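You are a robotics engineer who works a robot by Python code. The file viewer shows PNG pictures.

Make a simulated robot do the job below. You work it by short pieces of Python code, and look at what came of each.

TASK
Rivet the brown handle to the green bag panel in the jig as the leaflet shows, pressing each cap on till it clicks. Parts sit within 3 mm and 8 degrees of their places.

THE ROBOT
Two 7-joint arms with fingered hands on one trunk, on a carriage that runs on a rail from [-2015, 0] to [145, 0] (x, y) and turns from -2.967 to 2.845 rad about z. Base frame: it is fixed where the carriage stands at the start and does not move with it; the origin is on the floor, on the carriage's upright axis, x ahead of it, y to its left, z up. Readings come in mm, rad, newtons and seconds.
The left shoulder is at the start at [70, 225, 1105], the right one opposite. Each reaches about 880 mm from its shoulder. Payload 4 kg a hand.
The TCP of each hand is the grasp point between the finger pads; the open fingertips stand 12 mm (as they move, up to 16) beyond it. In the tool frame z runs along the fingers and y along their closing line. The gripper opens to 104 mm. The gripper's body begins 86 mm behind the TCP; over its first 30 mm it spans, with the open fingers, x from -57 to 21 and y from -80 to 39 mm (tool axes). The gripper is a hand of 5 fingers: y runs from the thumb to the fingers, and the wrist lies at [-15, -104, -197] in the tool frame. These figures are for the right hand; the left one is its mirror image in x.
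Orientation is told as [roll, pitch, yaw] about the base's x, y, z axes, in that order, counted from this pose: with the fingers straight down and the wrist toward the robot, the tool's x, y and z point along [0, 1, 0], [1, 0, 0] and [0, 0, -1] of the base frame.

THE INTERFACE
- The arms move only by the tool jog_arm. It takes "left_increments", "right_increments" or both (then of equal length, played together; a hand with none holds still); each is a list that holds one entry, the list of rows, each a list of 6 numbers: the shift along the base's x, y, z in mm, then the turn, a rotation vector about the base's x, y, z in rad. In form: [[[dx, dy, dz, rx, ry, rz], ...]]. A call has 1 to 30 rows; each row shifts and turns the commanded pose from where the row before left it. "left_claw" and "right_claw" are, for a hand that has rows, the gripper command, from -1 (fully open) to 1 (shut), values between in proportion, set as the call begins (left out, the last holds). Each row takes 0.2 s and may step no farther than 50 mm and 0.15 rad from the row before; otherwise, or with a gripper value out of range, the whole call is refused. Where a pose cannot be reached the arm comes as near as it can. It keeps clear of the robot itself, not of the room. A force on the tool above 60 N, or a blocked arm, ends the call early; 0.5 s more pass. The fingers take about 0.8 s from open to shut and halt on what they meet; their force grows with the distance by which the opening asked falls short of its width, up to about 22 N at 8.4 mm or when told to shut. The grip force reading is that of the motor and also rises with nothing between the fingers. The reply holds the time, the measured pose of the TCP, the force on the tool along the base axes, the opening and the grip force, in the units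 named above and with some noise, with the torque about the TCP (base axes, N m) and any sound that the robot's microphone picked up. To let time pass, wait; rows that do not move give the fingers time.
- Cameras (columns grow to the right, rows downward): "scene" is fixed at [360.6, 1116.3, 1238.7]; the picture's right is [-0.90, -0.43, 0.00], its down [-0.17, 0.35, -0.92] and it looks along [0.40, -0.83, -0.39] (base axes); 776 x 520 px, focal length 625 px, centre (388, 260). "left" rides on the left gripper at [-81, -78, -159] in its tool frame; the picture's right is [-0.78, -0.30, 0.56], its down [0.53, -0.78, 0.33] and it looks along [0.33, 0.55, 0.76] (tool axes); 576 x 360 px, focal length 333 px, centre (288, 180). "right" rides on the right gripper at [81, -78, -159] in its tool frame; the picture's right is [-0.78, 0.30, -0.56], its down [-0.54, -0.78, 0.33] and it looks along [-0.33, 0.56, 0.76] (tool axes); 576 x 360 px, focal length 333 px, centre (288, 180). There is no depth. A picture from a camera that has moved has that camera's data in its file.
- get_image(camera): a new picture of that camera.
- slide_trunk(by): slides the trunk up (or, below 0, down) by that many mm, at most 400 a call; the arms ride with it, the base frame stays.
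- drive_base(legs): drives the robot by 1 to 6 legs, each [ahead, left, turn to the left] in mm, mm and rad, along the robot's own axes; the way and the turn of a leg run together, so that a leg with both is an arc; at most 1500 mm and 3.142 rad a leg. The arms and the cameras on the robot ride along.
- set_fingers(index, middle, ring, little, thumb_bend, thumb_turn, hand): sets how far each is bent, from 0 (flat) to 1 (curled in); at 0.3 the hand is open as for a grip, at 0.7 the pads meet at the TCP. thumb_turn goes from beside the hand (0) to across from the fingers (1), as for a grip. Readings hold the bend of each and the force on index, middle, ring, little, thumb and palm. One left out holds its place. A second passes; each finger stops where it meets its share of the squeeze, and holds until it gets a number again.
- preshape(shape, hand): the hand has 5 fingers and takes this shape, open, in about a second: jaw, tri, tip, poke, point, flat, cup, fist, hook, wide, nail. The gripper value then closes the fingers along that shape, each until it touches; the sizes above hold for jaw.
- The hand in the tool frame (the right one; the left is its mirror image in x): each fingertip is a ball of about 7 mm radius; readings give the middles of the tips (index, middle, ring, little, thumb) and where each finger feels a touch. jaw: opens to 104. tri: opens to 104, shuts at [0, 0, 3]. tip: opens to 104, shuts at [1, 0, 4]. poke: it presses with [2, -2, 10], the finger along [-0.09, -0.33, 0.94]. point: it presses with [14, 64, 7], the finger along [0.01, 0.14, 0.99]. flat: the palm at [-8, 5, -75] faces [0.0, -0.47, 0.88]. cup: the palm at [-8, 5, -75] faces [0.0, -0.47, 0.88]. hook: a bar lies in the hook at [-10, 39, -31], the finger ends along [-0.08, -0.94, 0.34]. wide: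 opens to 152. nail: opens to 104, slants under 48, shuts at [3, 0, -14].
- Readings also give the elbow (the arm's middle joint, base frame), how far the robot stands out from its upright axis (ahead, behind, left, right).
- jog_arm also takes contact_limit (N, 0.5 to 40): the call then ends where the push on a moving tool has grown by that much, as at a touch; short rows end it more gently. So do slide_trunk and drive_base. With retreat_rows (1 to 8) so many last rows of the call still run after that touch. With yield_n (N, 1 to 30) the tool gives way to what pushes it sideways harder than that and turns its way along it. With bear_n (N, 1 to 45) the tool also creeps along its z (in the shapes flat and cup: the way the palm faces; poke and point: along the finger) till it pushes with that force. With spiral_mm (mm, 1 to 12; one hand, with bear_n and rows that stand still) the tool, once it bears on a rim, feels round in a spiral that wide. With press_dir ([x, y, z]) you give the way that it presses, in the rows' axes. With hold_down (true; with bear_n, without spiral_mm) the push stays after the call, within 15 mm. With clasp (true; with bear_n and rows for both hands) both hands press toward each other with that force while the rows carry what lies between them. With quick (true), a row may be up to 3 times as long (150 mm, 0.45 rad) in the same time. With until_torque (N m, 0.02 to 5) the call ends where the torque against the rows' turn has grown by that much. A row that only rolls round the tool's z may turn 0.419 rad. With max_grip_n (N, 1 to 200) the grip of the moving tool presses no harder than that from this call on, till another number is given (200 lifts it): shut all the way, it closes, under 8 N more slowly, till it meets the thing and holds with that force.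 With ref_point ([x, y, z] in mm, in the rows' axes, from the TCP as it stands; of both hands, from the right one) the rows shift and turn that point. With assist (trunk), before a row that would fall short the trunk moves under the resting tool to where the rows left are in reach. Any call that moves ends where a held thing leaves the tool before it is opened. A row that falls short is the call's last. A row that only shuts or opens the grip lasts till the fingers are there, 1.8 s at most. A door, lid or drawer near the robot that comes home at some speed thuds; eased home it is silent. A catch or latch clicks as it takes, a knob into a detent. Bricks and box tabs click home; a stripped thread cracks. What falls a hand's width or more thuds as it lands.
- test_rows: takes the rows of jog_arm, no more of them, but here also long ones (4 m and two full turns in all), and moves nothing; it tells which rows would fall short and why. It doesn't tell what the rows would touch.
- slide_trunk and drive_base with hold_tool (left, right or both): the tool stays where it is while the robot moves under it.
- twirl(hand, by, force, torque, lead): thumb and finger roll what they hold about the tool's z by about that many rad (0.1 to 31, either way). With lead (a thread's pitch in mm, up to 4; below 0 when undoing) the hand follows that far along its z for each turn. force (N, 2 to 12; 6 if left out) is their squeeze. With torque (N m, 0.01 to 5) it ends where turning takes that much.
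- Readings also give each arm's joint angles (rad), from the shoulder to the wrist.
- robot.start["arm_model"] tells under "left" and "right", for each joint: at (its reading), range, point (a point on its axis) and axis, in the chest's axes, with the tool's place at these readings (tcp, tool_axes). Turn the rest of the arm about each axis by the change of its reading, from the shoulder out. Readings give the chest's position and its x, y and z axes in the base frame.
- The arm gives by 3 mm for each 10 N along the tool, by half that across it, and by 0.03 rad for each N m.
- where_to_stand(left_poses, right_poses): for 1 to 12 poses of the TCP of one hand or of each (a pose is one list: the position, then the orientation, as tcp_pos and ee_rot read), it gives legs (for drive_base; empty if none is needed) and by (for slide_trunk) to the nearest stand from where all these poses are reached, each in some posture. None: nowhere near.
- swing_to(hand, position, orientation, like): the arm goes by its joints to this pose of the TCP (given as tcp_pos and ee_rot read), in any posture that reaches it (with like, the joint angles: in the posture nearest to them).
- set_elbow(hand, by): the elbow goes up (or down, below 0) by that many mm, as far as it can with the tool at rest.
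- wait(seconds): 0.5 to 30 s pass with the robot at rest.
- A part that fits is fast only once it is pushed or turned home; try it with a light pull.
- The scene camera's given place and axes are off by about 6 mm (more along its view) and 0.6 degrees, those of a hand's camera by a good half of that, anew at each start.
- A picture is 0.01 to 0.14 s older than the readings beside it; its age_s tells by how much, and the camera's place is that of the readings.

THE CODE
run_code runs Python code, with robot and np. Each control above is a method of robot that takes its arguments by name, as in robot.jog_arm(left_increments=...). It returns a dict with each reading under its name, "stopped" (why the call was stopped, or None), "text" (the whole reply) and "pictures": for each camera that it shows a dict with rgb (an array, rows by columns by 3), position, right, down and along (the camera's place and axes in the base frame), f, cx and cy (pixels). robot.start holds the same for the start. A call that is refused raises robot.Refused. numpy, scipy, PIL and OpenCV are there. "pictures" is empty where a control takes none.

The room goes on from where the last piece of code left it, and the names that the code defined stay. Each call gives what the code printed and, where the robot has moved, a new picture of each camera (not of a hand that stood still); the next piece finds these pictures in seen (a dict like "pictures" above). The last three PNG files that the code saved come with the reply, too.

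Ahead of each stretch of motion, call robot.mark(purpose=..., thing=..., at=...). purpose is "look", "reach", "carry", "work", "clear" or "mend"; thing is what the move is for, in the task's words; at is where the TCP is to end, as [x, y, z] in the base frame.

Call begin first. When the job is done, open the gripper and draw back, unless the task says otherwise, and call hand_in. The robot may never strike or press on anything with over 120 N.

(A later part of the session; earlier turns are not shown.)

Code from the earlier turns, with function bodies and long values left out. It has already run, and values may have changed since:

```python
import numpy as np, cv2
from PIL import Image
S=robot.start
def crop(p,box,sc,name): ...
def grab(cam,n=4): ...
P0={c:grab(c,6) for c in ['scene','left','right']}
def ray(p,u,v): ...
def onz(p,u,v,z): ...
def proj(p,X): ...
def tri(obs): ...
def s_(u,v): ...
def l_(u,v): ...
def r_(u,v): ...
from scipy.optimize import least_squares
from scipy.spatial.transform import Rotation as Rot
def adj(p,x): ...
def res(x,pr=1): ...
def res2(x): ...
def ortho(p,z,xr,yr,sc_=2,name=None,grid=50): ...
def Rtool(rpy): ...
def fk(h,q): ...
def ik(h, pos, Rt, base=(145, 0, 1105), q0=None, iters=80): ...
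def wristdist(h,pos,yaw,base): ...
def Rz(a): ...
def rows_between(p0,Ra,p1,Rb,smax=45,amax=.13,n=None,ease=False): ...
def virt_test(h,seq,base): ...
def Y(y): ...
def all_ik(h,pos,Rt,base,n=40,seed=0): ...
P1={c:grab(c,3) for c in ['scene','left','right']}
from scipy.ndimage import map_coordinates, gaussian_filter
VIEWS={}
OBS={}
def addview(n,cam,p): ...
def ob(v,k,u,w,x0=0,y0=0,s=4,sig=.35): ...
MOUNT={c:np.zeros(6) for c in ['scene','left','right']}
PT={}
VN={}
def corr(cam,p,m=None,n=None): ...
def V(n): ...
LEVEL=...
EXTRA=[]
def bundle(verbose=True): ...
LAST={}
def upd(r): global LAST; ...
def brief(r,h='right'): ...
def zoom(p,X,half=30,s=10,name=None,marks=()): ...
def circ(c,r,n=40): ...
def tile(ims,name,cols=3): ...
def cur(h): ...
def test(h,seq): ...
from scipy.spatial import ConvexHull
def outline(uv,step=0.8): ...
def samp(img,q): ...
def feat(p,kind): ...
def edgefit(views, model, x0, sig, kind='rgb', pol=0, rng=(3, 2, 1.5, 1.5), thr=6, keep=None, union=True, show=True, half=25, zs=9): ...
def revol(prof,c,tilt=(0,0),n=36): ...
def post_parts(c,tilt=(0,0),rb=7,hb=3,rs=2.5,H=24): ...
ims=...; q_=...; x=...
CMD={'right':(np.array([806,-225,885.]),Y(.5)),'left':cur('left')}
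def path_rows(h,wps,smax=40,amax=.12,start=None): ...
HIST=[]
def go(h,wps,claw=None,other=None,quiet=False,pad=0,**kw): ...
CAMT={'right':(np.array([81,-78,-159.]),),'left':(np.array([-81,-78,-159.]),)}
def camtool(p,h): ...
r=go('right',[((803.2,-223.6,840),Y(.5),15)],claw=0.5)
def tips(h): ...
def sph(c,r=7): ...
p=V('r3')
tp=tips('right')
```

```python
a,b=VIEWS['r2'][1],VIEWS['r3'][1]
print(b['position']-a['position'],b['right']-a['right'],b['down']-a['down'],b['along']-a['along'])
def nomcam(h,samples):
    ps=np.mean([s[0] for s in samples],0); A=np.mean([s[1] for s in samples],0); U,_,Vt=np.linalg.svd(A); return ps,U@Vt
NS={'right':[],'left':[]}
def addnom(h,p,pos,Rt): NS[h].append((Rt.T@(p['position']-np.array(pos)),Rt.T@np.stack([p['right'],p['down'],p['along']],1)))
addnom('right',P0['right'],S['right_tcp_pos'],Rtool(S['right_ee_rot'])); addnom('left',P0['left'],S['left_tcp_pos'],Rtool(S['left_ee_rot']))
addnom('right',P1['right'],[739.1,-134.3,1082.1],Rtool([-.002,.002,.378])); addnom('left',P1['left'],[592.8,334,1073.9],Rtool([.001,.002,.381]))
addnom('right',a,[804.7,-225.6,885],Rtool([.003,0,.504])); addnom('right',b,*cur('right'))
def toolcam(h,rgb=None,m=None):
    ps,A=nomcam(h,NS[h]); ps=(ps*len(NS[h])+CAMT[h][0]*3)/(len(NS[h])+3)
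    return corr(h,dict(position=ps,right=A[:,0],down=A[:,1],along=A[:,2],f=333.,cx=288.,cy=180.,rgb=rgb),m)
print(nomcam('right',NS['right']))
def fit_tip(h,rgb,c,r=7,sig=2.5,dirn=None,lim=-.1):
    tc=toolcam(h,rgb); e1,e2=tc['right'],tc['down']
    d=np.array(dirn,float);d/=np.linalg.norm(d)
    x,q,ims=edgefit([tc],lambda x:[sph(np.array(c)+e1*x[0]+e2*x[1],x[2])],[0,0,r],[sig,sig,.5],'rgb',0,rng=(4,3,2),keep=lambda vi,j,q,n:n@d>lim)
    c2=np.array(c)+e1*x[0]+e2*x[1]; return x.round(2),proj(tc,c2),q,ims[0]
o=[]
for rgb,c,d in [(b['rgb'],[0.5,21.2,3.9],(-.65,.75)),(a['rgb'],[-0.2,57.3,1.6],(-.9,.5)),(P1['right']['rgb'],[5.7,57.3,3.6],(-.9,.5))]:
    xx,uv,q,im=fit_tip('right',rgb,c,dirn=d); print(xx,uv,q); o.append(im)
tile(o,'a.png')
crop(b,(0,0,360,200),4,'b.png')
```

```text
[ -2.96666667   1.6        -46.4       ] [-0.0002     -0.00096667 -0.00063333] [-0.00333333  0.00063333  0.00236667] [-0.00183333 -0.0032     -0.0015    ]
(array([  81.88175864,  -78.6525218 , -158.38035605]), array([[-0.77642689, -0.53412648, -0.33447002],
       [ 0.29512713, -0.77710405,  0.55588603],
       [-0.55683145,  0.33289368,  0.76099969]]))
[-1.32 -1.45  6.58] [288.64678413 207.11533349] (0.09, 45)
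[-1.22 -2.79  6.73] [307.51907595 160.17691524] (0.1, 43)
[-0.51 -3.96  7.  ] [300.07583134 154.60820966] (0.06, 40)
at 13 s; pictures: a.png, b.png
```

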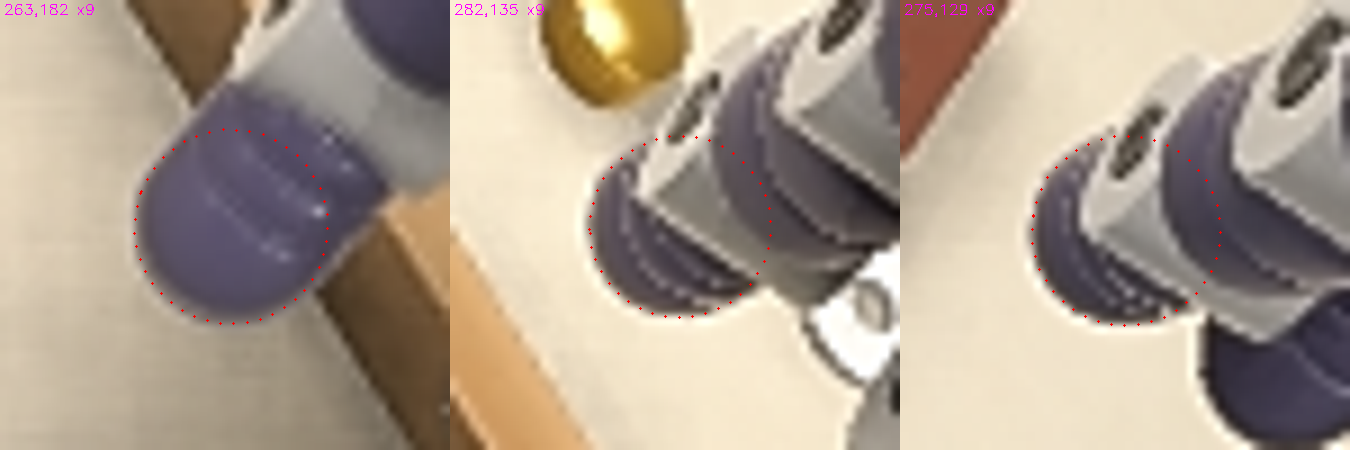

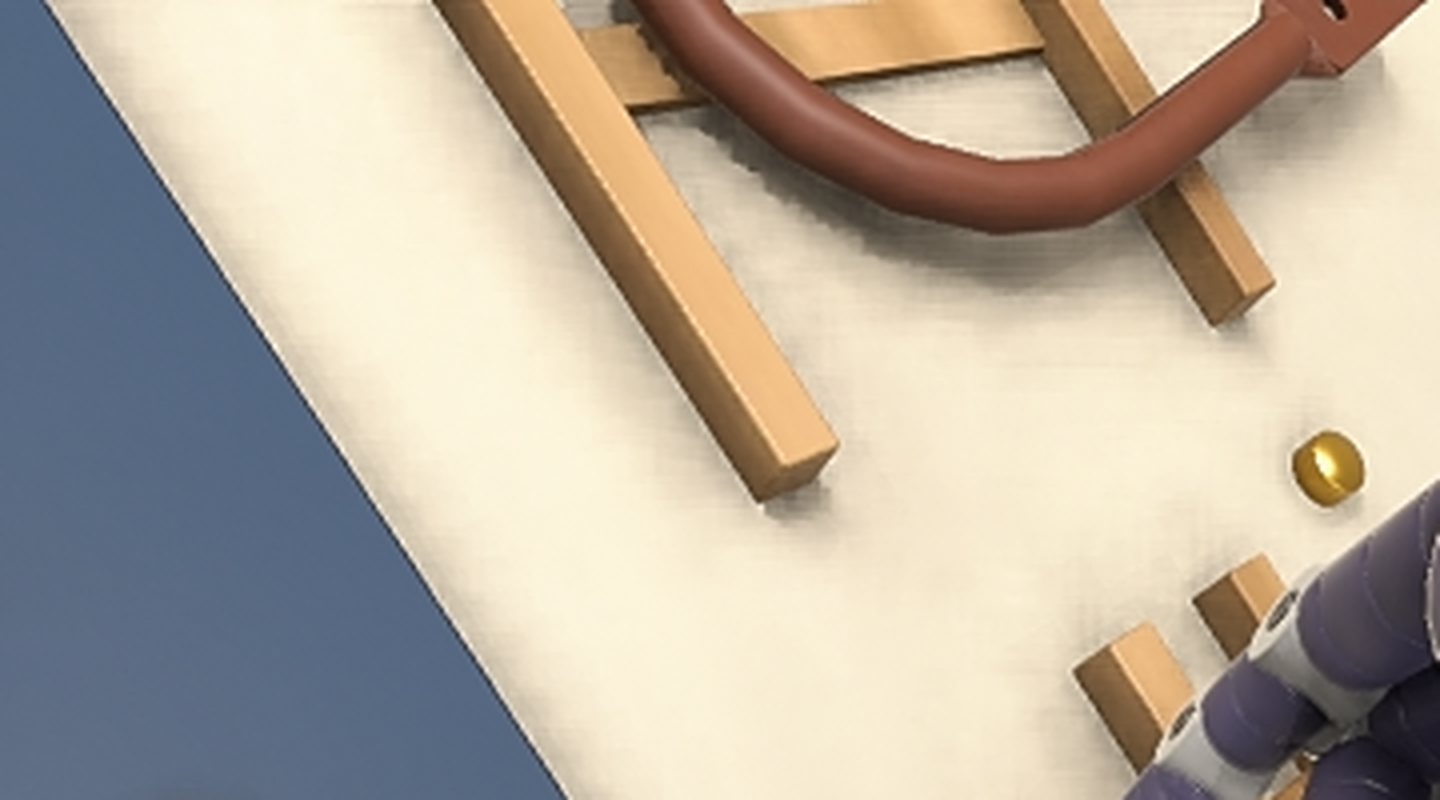

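```python
def washer_parts(c,tilt=(0,0),ro=10,th=2): return [revol([(ro,-th),(ro,0)],c,tilt,60)]
def obs_from(v,k,X,sig=.25): 
    u=proj(V(v),X); OBS[(v,k)]=(u[0],u[1],sig)
def fit_single(v,model,X0,kind,pol,extra0=(),extrasig=(),**kw):
    p=V(v); X0=np.array(X0,float)
    x,q,ims=edgefit([p],lambda x:model(np.array([x[0],x[1],X0[2]]),*x[2:]),list(X0[:2])+list(extra0),[4,4]+list(extrasig),kind,pol,**kw)
    return np.array([x[0],x[1],X0[2]]),x[2:],q,ims[0]
ob('r3','rl1',839,445);ob('r3','rl2',1275,283);ob('r3','rl3',1264,553);ob('r3','rl4',1146,621)
o=[]
for v in ['r0','r1','r2','r3','l0']:
    X,e,q,im=fit_single(v,lambda c,ro:washer_parts(c,(0,0),ro),PT['W1'],'gray',-1,[10],[.3],rng=(4,2,1.5),half=32,zs=5); print(v,X,e,q); o.append(im)
    if v!='l0': obs_from(v,'W1',X)
for v in ['r0','r1','r2','r3']:
    X,e,q,im=fit_single(v,lambda c,rb,rs:post_parts(c,(0,0),rb,3.6,rs,23.5),[803.2,-223.6,803.5],'blue',1,[6.9,2.85],[.2,.1],rng=(4,2,1.5),half=32,zs=5); print(v,X,e,q); o.append(im); obs_from(v,'P4',X)
tile(o,'a.png',5)
PT['P4']=X
import inspect
src=None
SIGN=np.array([.6,.6,.6,.002,.002,.002])
TOOLOBS=[]
def bundle(verbose=True,show=None):
    pn=sorted({k for v,k in OBS}); vn=[v for v in VIEWS if VIEWS[v][0]!='scene' and any(a==v for a,b in OBS)]
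    for k in pn:
        if k not in PT:
            o=[(V(v),*OBS[(v,kk)][:2]) for v,kk in OBS if kk==k]
            PT[k]=tri(o)[0] if len(o)>1 else onz(*o[0],815)
    cn=['scene','left','right']
    x0=np.concatenate([MOUNT[c] for c in cn]+[VN.get(v,np.zeros(6)) for v in vn]+[PT[k] for k in pn])
    o1=18+6*len(vn); byv={}
    for (v,k),o in OBS.items(): byv.setdefault(v,[]).append((pn.index(k),*o))
    byv={v:np.array(a) for v,a in byv.items()}; cache={}
    def f(x):
        X=x[o1:].reshape(-1,3); r=[]
        for v,a in byv.items():
            cam,p=VIEWS[v]; i=cn.index(cam); m=x[6*i:6*i+6]; n=x[18+6*vn.index(v):24+6*vn.index(v)] if v in vn else np.zeros(6); XX=X[a[:,0].astype(int)]
            key=m.tobytes()+n.tobytes()+XX.tobytes()
            if cache.get(v,(0,))[0]!=key:
                val=((proj(corr(cam,p,m,n),XX)-a[:,1:3])/a[:,3:4]).ravel(); cache[v]=(key,val)
            r.append(cache[v][1])
        r.append(x[:18]/np.array([5,5,8,.01,.01,.01]+[2.5,2.5,4,.005,.005,.005]*2))
        r.append(x[18:o1]/np.tile(SIGN,len(vn)))
        for h,c,uv,sg in TOOLOBS:
            i=cn.index(h); r.append((proj(toolcam(h,None,x[6*i:6*i+6]),c)-uv)/sg)
        D={k:X[i] for i,k in enumerate(pn)}
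        for g in LEVEL:
            z=np.array([D[k][2] for k in g if k in D]); r.append((z-z.mean())/.3)
        for e in EXTRA: r.append(np.atleast_1d(e(D)))
        r.append((X[:,2]-815)/200)
        return np.concatenate(r)
    s=least_squares(f,x0,x_scale=np.r_[np.tile([1,1,1,.003,.003,.003],3+len(vn)),np.ones(3*len(pn))],loss='soft_l1',f_scale=2,max_nfev=15)
    x=s.x
    for i,c in enumerate(cn): MOUNT[c]=x[6*i:6*i+6]
    for i,v in enumerate(vn): VN[v]=x[18+6*i:24+6*i]
    for i,k in enumerate(pn): PT[k]=x[o1+3*i:o1+3*i+3]
    if verbose:
        C=np.linalg.pinv(s.jac.T@s.jac); sd=np.sqrt(np.diag(C))
        for i,c in enumerate(cn): print(c,MOUNT[c].round(4),'sd',sd[6*i:6*i+6].round(4))
        for (v,k),o in OBS.items():
            e=proj(V(v),PT[k])-o[:2]
            if np.abs(e).max()>2.5*o[2]: print('  resid',v,k,e.round(2))
        print('; '.join('%s %s'%(k,PT[k].round(1)) for k in (show or pn)))
OBS.pop(('s0','jNR'))
TOOLOBS+=[('right',np.array([0.5,21.5,3.9]),np.array([288.65,207.1]),1.2),('right',np.array([6,59,3.]),np.array([300.1,154.6]),1.5)]
EXTRA.append(lambda D:(D['W2'][2]-D['P4'][2]-2)/.7)
bundle(show=['P4','W1','W2','hM','hFL','hFR','hNL','hNR','tN'])
def totool(h,v,X):
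    p=V(v); tc=toolcam(h); d=np.array(X)-p['position']
    return tc['position']+tc['right']*(d@p['right'])+tc['down']*(d@p['down'])+tc['along']*(d@p['along'])
print('post in tool',totool('right','r3',PT['P4']), 'by reading',cur('right')[1].T@(PT['P4']-cur('right')[0]))
o=[]
xx,uv,q,im=fit_tip('right',b['rgb'],[0.5,21.2,3.9],dirn=(-.65,.75)); print(xx,uv,q); o.append(im)
xx,uv,q,im=fit_tip('right',b['rgb'],[-.4,-27.2,3.9],r=8.7,dirn=(-.6,-.8),lim=.4); print(xx,uv,q); o.append(im)
tile(o,'b.png')
```

```text
r0 [ 715.49880749 -153.82555423  814.21585044] [9.81219471] (0.1, 60)
r1 [ 715.3757038  -153.90036134  814.21585044] [10.02902164] (0.1, 75)
r2 [ 715.51197169 -154.08458608  814.21585044] [9.88939578] (0.1, 162)
r3 [ 715.19494273 -154.21307923  814.21585044] [9.77328561] (0.1, 193)
l0 [ 716.12355253 -154.52469332  814.21585044] [9.66060236] (0.1, 46)
r0 [ 803.07651151 -223.64752337  803.5       ] [6.74978092 2.85746963] (0.09, 44)
r1 [ 803.61912972 -223.92955802  803.5       ] [6.72015269 2.67312219] (0.1, 43)
r2 [ 803.09975004 -223.5326911   803.5       ] [6.83822174 2.73808272] (0.1, 83)
r3 [ 801.98562774 -223.35443628  803.5       ] [6.7756603 2.7116744] (0.11, 103)
scene [-0.2711 -3.065   4.6974  0.0109  0.0057  0.0184] sd [2.9399 2.8966 3.6834 0.0017 0.0022 0.0019]
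left [-0.0684  1.265  -2.3478 -0.004  -0.004  -0.0017] sd [1.6175 1.5947 2.1352 0.003  0.0029 0.0025]
right [ 0.8887  3.342   4.6803 -0.0007  0.002  -0.0024] sd [0.7925 0.7814 2.5784 0.0025 0.0027 0.0024]
P4 [ 804.8 -225.9  800.4]; W1 [ 716.7 -155.9  811.8]; W2 [ 721.6 -309.4  802.4]; hM [723.3 230.1 822.3]; hFL [739.2 290.5 822.2]; hFR [739.4 170.1 822.3]; hNL [707.2 290.3 822.3]; hNR [707.3 170.2 822.3]; tN [ 526.2 -440.7  797.8]
post in tool [-3.06231187  1.76684609 38.46050051] by reading [-3.44578488  1.0587425  38.94542456]
[-0.05 -0.1   6.52] [288.6347402  207.11686834] (0.1, 45)
[ 0.12 -1.11  8.19] [263.11743647 281.84402266] (0.13, 49)
at 13 s; pictures: a.png, b.png
```

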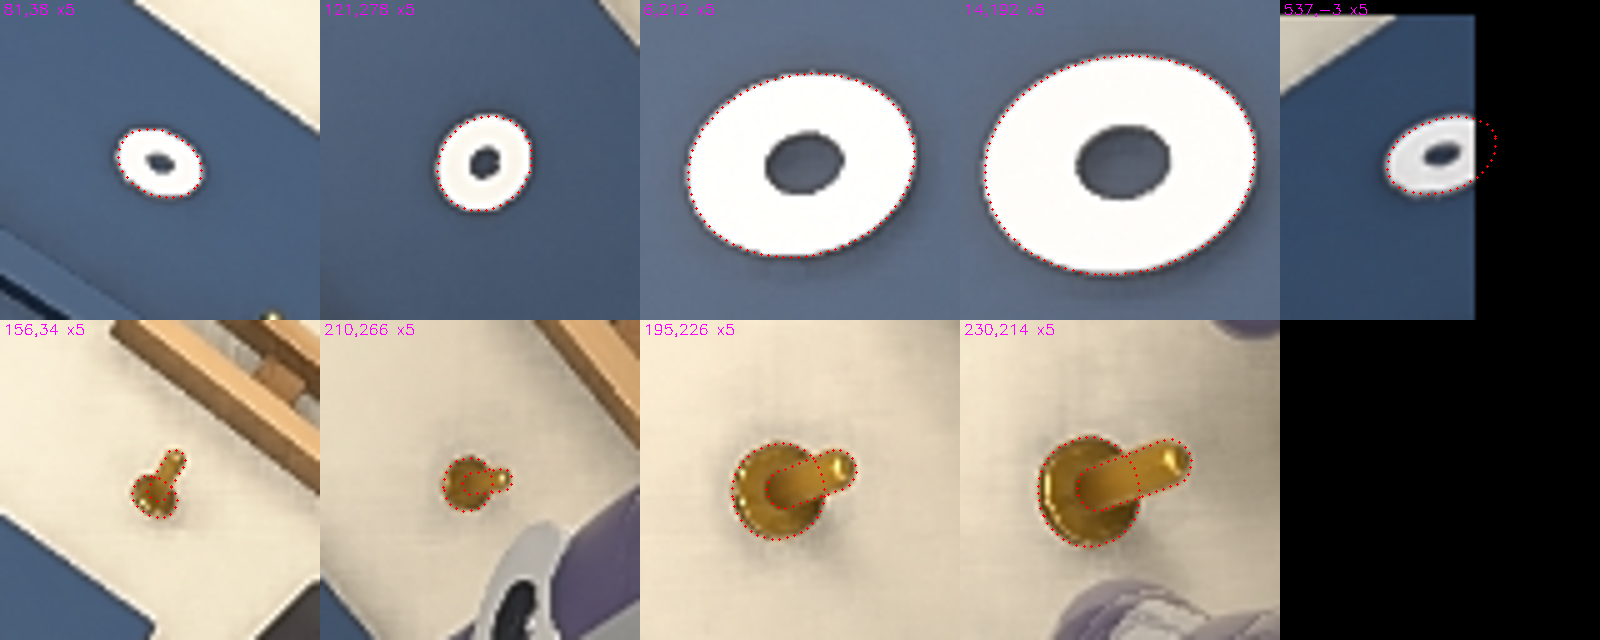

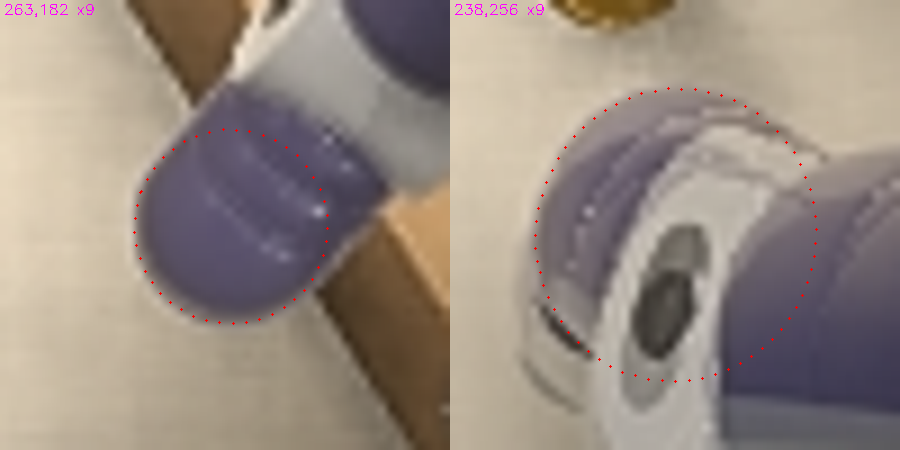

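```python
def toolmove(h,d):
    p,Rc=CMD[h]; return p+Rc@np.array(d,float)
r=go('right',[(toolmove('right',(-3.6,2.2,8)),None),(toolmove('right',(-3.6,2.2,18.5)),None,6)],claw=0.72)
print(r['right_fingertips'],r['right_bend'])
def snap(n,h,k=3):
    p=grab(h,k); addview(n,h,p); addnom(h,p,*cur(h)); return p
p=snap('r4','right')
def post_tool(h,rgb,c0,sig=(3,3,1),tsig=.01,kind='gold',pol=-1,keep=None,**kw):
    tc=toolcam(h,rgb); Fl=np.diag([1,-1,-1.])
    def model(x): return [m@Fl+x[:3] for m in post_parts((0,0,0),x[3:5],6.8,3.6,2.75,23.5)]
    return edgefit([tc],model,list(c0)+[0,0],list(sig)+[tsig,tsig],kind,pol,keep=keep,**kw)
x,q,ims=post_tool('right',p['rgb'],(.5,-.4,20),half=40,zs=10); print(x,q)
tp=np.array(r['right_fingertips'])
tile(ims+[zoom(toolcam('right',p['rgb']),(0,0,8),40,10,marks=[outline(proj(toolcam('right'),m),2)[0] for m in [sph(tp[0],6.6),sph(tp[4],8.3)]])],'a.png')
```

```text
t 13.6 right pos [807.8, -225.0, 820.5] rot [0.001, 0.002, 0.499] F [0.0, -1.0, -0.4] T [-0.01, -0.01, 0.01] w 14.9 ff [0.1, 0.1, 0.1, 0.0, 0.0, 0.1]
   > right joints allow a turn about the tool's z of: [2.793, -2.967]
   meas-cmd [ 0.9  0.7 -1. ] [-0.     0.002 -0.001]
[[1.5, 13.9, 4.3], [-8.5, -4.3, -47.0], [-24.0, -7.8, -55.0], [-36.3, -7.5, -62.2], [-0.3, -15.0, 3.7]] [0.64, 0.93, 0.95, 0.96, 0.65, 1.0]
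[-0.89530967  0.28599528 22.41670641 -0.01536818  0.0173003 ] (0.2, 82)
at 14 s; pictures: scene, right, a.png
```

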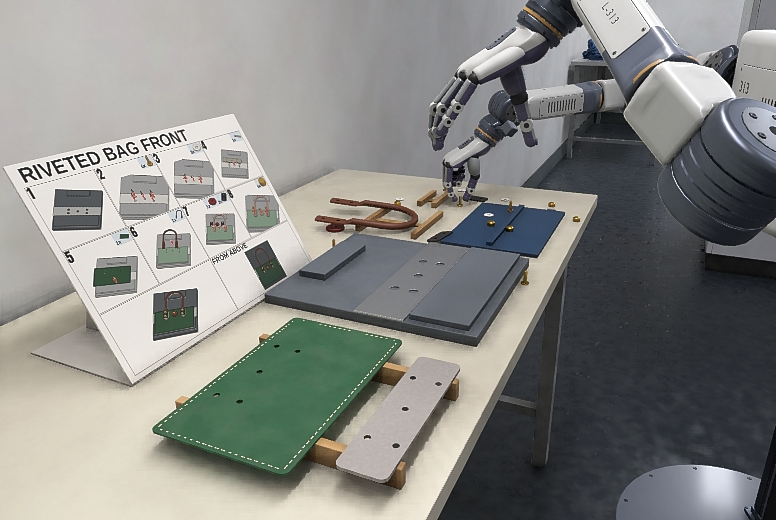

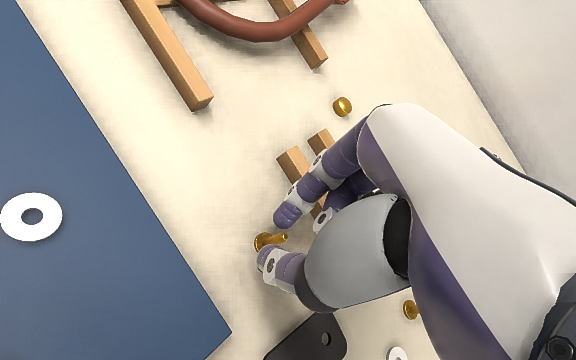

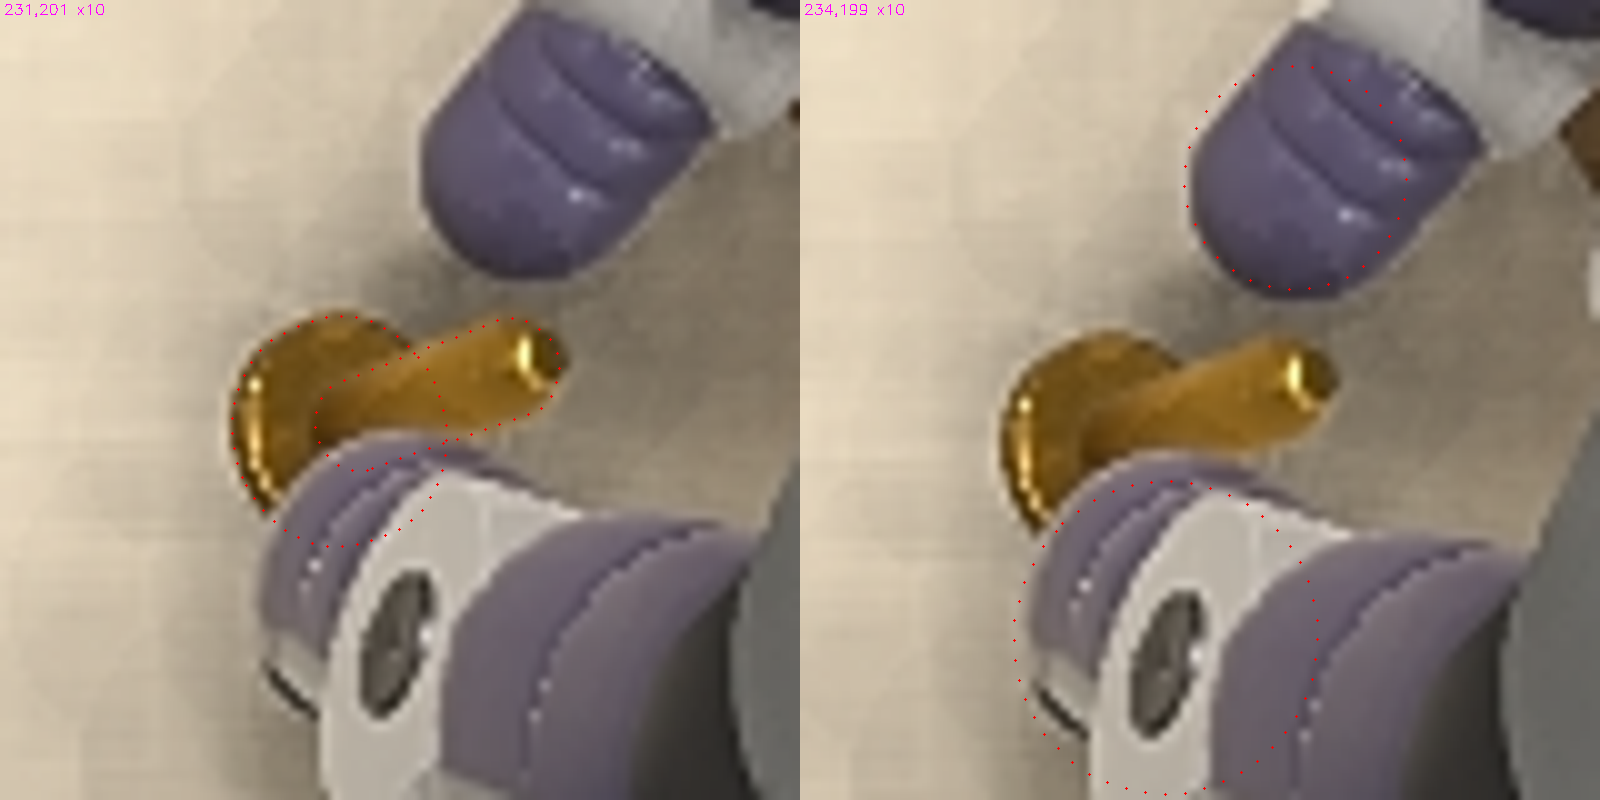

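```python
r=go('right',[(toolmove('right',(0,-1.2,0)),None)],quiet=True)
r=go('right',[(CMD['right'][0],None)],claw=1,max_grip_n=8,pad=1)
print(r['right_fingertips'],r['right_bend'],r['right_grasp_force'])
p=snap('r5','right')
tile([zoom(toolcam('right',p['rgb']),(0,0,8),40,10)],'a.png')
```

```text
t 15.8 right pos [805.7, -225.7, 821.2] rot [0.001, 0.0, 0.499] F [-0.1, 0.3, -0.6] T [0.02, 0.05, 0.03] w 0.9 ff [3.0, 0.0, 0.0, 0.0, 3.2, 0.0]
   > left_mean force: [0.08, 0.15, -0.16]
   > right_mean force: [-0.19, -0.11, 0.13]
   > right_touch: [[-1.2, 4.3, 3.6], -, -, -, [-0.4, -2.2, 3.0]]
   > right joints allow a turn about the tool's z of: [2.793, -2.967]
   meas-cmd [-0.1  0.6 -0.3] [ 0.001  0.    -0.001]
[[0.8, 9.7, 3.6], [-8.1, -2.8, -54.0], [-24.9, -7.2, -62.0], [-36.2, -6.8, -68.1], [-0.1, -7.9, 2.8]] [0.67, 0.98, 1.0, 1.0, 0.7, 1.0] 3.2
at 16 s; pictures: scene, right, a.png
```

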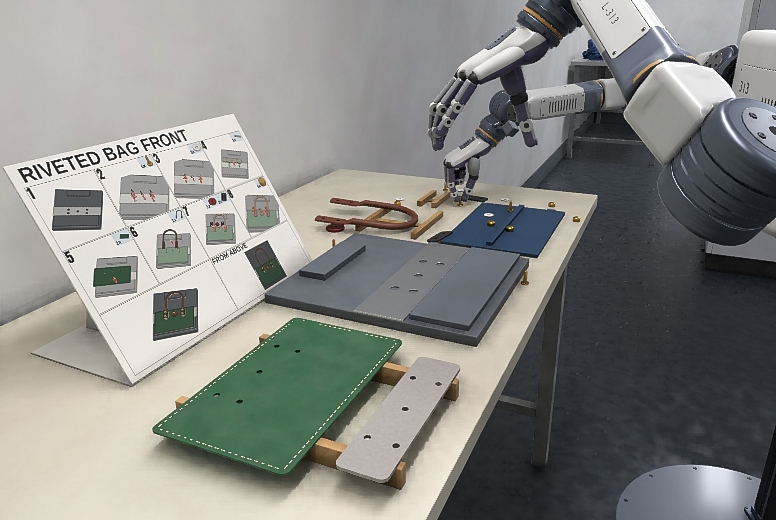

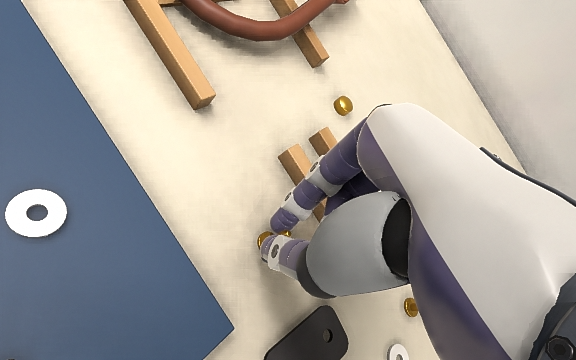

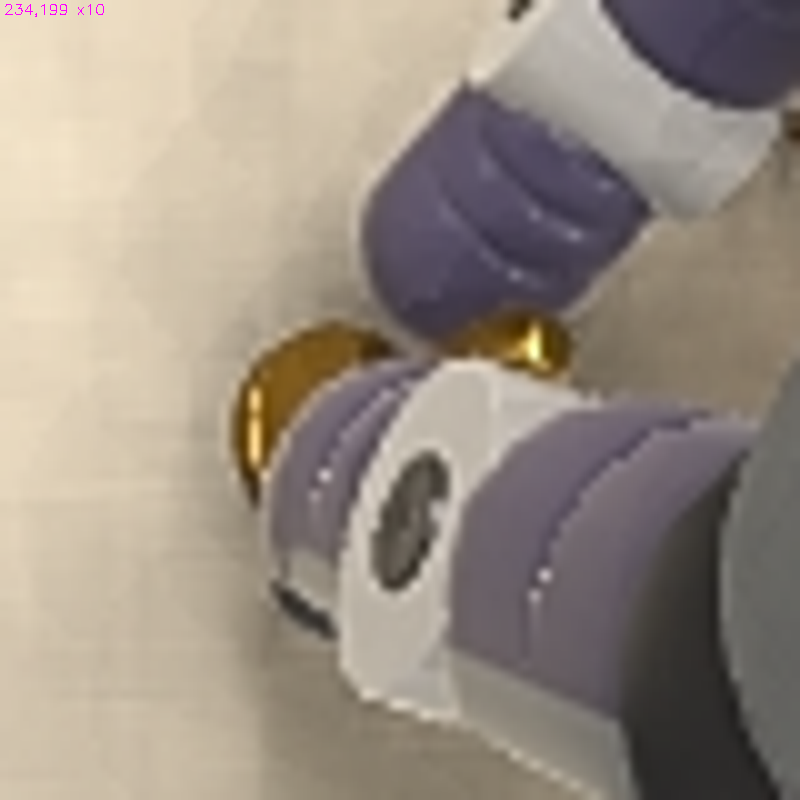

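```python
from scipy.spatial.transform import Slerp
def arc(h,target,Rt,zc,up=12,down=12,vmax=45,v0=10,via=None,amax=.12,rot_span=(.1,.85)):
    p0,Ra=CMD[h]; p1=np.array(target,float); Rt=Ra if Rt is None else Rt
    zc=max(zc,p0[2],p1[2])
    C=[p0]
    if zc-p0[2]>1: C+=[np.array([p0[0],p0[1],zc])]
    if via is not None: C+=[np.array(v,float) for v in via]
    if zc-p1[2]>1: C+=[np.array([p1[0],p1[1],zc])]
    C+=[p1]; D=[C[0]]
    for i in range(1,len(C)-1):
        a,b,c=C[i-1],C[i],C[i+1]; la,lc=np.linalg.norm(b-a),np.linalg.norm(c-b)
        ra=min(max(la-up,0) if i==1 else la/2,70); rc=min(max(lc-down,0) if i==len(C)-2 else lc/2,70)
        A=b+(a-b)/max(la,1e-6)*ra; B=b+(c-b)/max(lc,1e-6)*rc
        D+=[(1-t)**2*A+2*t*(1-t)*b+t*t*B for t in np.linspace(0,1,12)]
    D=np.array(D+[C[-1]]); s=np.r_[0,np.cumsum(np.linalg.norm(np.diff(D,axis=0),axis=1))]; Lh=s[-1]
    ang=np.linalg.norm(Rot.from_matrix(Rt@Ra.T).as_rotvec())
    for n in range(1,31):
        w=np.minimum(np.minimum(v0*1.6**np.arange(n),v0*1.6**np.arange(n)[::-1]),vmax)
        ss=np.r_[0,np.cumsum(w)]/w.sum()*Lh
        u=np.clip((np.arange(n+1)/n-rot_span[0])/(rot_span[1]-rot_span[0]),0,1)
        if w.sum()>=Lh and np.diff(u).max()*ang<=amax: break
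    Pp=np.stack([np.interp(ss,s,D[:,k]) for k in range(3)],1); rv=Rot.from_matrix(Rt@Ra.T).as_rotvec()
    rows=[list(np.r_[Pp[i+1]-Pp[i],rv*(u[i+1]-u[i])]) for i in range(n)]
    return rows,(p1,Rt)
robot.mark(purpose='carry',thing='rivet post',at=[739,290,840])
tgt=np.array([739.2,290.5,865.])
rr=arc('right',tgt,Y(.6),895); ll=arc('left',(520,560,1100),Y(.2),1074,vmax=35)
print(len(rr[0]),len(ll[0]))
print(robot.test_rows(right_increments=[[[float(a) for a in r] for r in rr[0]]],left_increments=[[[float(a) for a in r] for r in ll[0]+[[0]*6]*(len(rr[0])-len(ll[0]))]])['text'])
r=go('right',rr,other=(ll,None))
print(r['right_joint angles'],r['right_elbow'])
p=snap('r6','right'); addview('s6','scene',grab('scene',4))
tile([zoom(V('r6'),cur('right')[0]+[0,0,-25],45,9),zoom(V('s6'),cur('right')[0]+[0,0,-25],30,13)],'a.png')
```

```text
17 11
every row is in reach
left fingertips at the last pose, as now bent (base frame): [[579.0, 566.0, 1096.0], [577.0, 583.0, 1095.0], [574.0, 600.0, 1099.0], [568.0, 614.0, 1118.0], [463.0, 549.0, 1097.0]]
right fingertips at the last pose, as now bent (base frame): [[746.0, 297.0, 861.0], [742.0, 283.0, 920.0], [748.0, 266.0, 927.0], [754.0, 257.0, 933.0], [733.0, 286.0, 862.0]]
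t 19.7 right pos [739.4, 290.5, 864.2] rot [0.0, 0.0, 0.6] F [0.1, 1.2, 0.4] T [-0.02, -0.03, -0.01] w 1.6 ff [2.8, 0.0, 0.0, 0.2, 2.7, 0.1]
   > right_touch: [[-0.5, 4.0, 4.7], -, -, -, [-1.4, -1.4, 3.8]]
   > left joints allow a turn about the tool's z of: [1.571, -2.443]
   > right joints allow a turn about the tool's z of: [1.222, -1.571]
   meas-cmd [ 0.2  0.  -0.8] [0. 0. 0.]
t 19.7 left pos [521.2, 560.9, 1097.5] rot [-0.009, 0.004, 0.198] F [0.3, -0.2, -1.1] T [0.01, 0.06, -0.01] w 103.7 ff [0.0, 0.1, 0.0, 0.0, 0.1, 0.1]
   > right_touch: [[-0.5, 4.0, 4.7], -, -, -, [-1.4, -1.4, 3.8]]
   > left joints allow a turn about the tool's z of: [1.571, -2.443]
   > right joints allow a turn about the tool's z of: [1.222, -1.571]
   meas-cmd [ 1.2  0.9 -2.5] [-0.01   0.002 -0.002]
[1.131, 0.087, -1.019, 1.314, 0.543, -1.422, 0.742] [586.5, -80.0, 968.2]
at 20 s; pictures: scene, right, left, a.png
```

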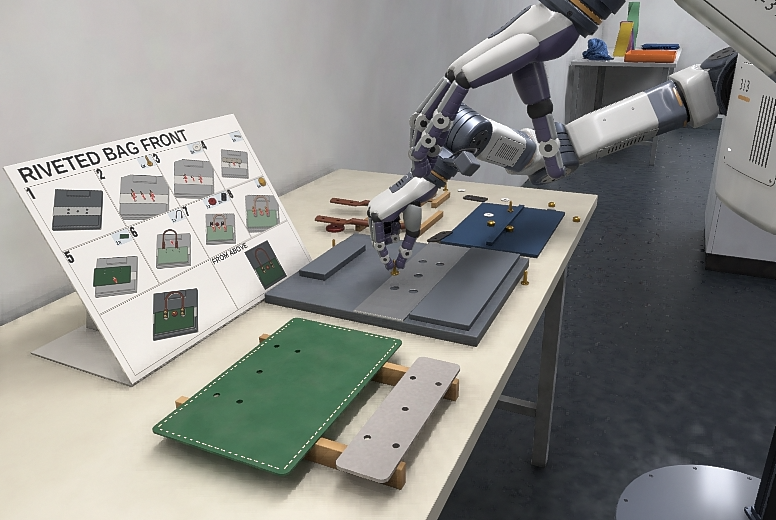

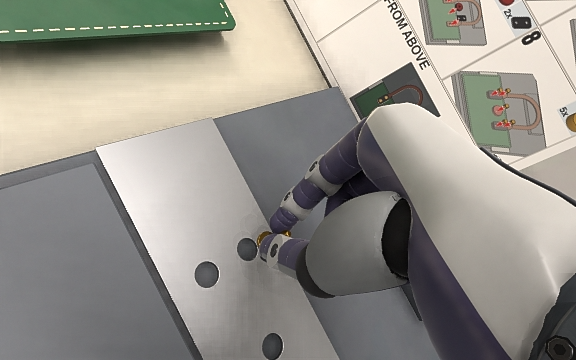

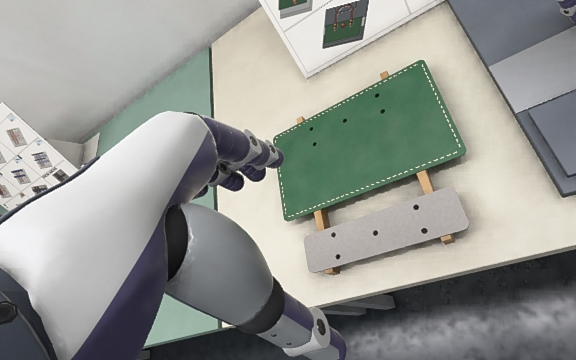

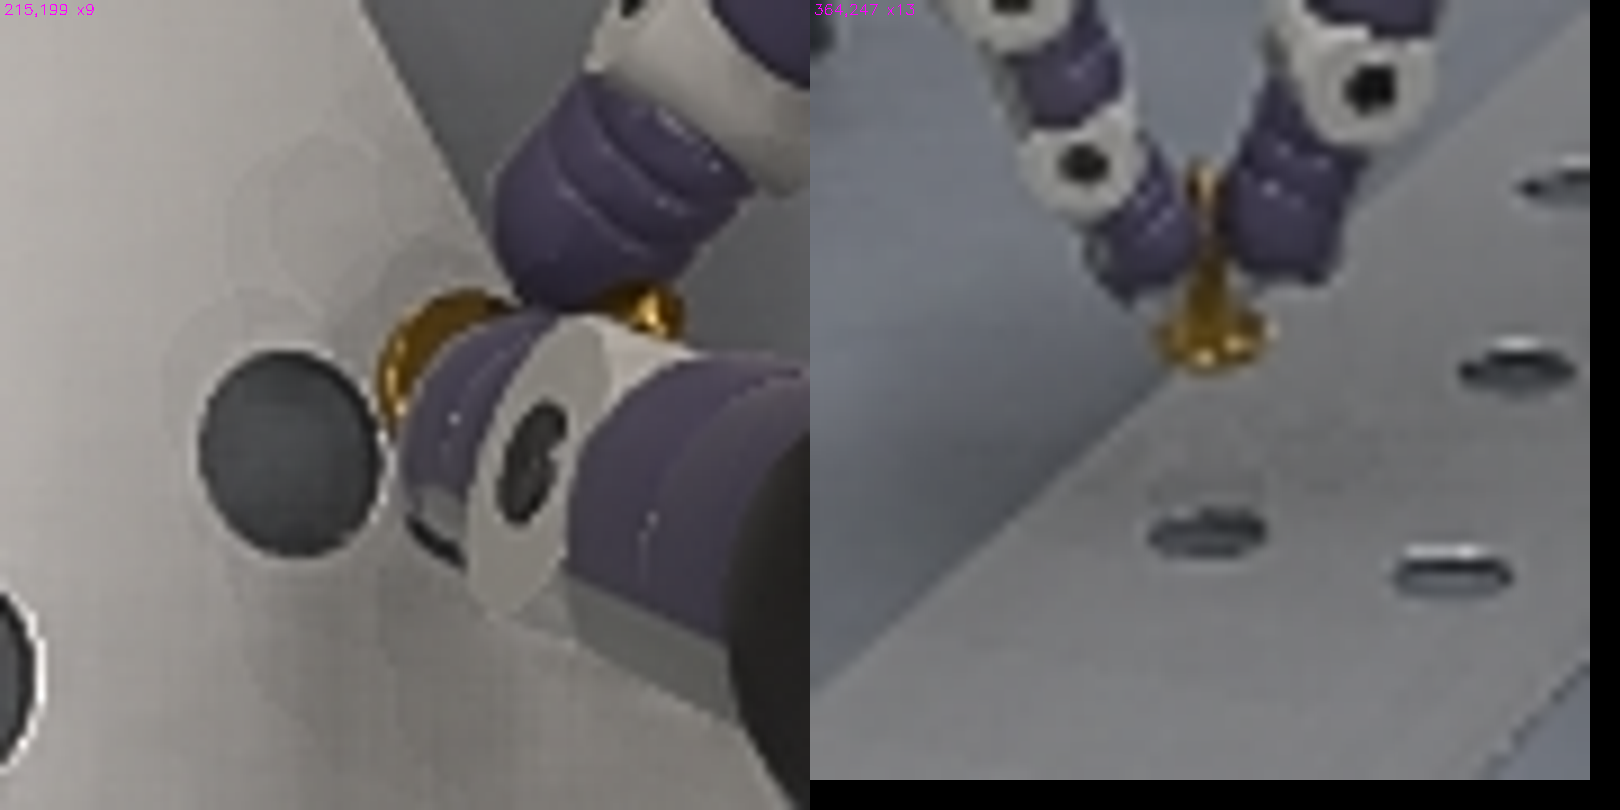

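```python
addview('l6','left',grab('left',3)); addnom('left',VIEWS['l6'][1],*cur('left'))
o=[]
for v,ks in [('r6',['hFL','hNL','hM']),('l1',['hFL','hNL','hM','hFR','hNR']),('l0',['hFL','hNL','hM','hFR','hNR'])]:
    for k in ks:
        X,e,q,im=fit_single(v,lambda c,r_:[circ(c,r_,60)],PT[k],'gray',1,[7.5],[.5],rng=(4,2,1.5),half=20,zs=8); print(v,k,(X-PT[k]).round(2),e.round(2),q); o.append(im); obs_from(v,k,X,.2)
tile(o,'a.png',5)
crop(VIEWS['r6'][1],(0,0,380,200),4,'b.png')
crop(VIEWS['l6'][1],(256,0,576,300),4,'c.png')
```

```text
r6 hFL [-0.28  0.05  0.  ] [7.51] (0.1, 86)
r6 hNL [0.11 0.33 0.  ] [7.6] (0.1, 101)
r6 hM [-0.11  1.26  0.  ] [7.51] (0.1, 76)
l1 hFL [-0.47 -0.08  0.  ] [7.64] (0.1, 48)
l1 hNL [-0.6  0.1  0. ] [7.57] (0.09, 49)
l1 hM [-0.48  0.17  0.  ] [7.62] (0.1, 55)
l1 hFR [-0.57  0.17  0.  ] [7.67] (0.1, 62)
l1 hNR [-0.49  0.07  0.  ] [7.66] (0.09, 65)
l0 hFL [-0.39  0.16  0.  ] [7.5] (0.1, 32)
l0 hNL [-0.44  0.23  0.  ] [7.38] (0.09, 33)
l0 hM [-0.35  0.42  0.  ] [7.52] (0.1, 35)
l0 hFR [-0.43  0.57  0.  ] [7.48] (0.1, 36)
l0 hNR [-0.29  0.34  0.  ] [7.45] (0.11, 37)
at 20 s; pictures: a.png, b.png, c.png
```

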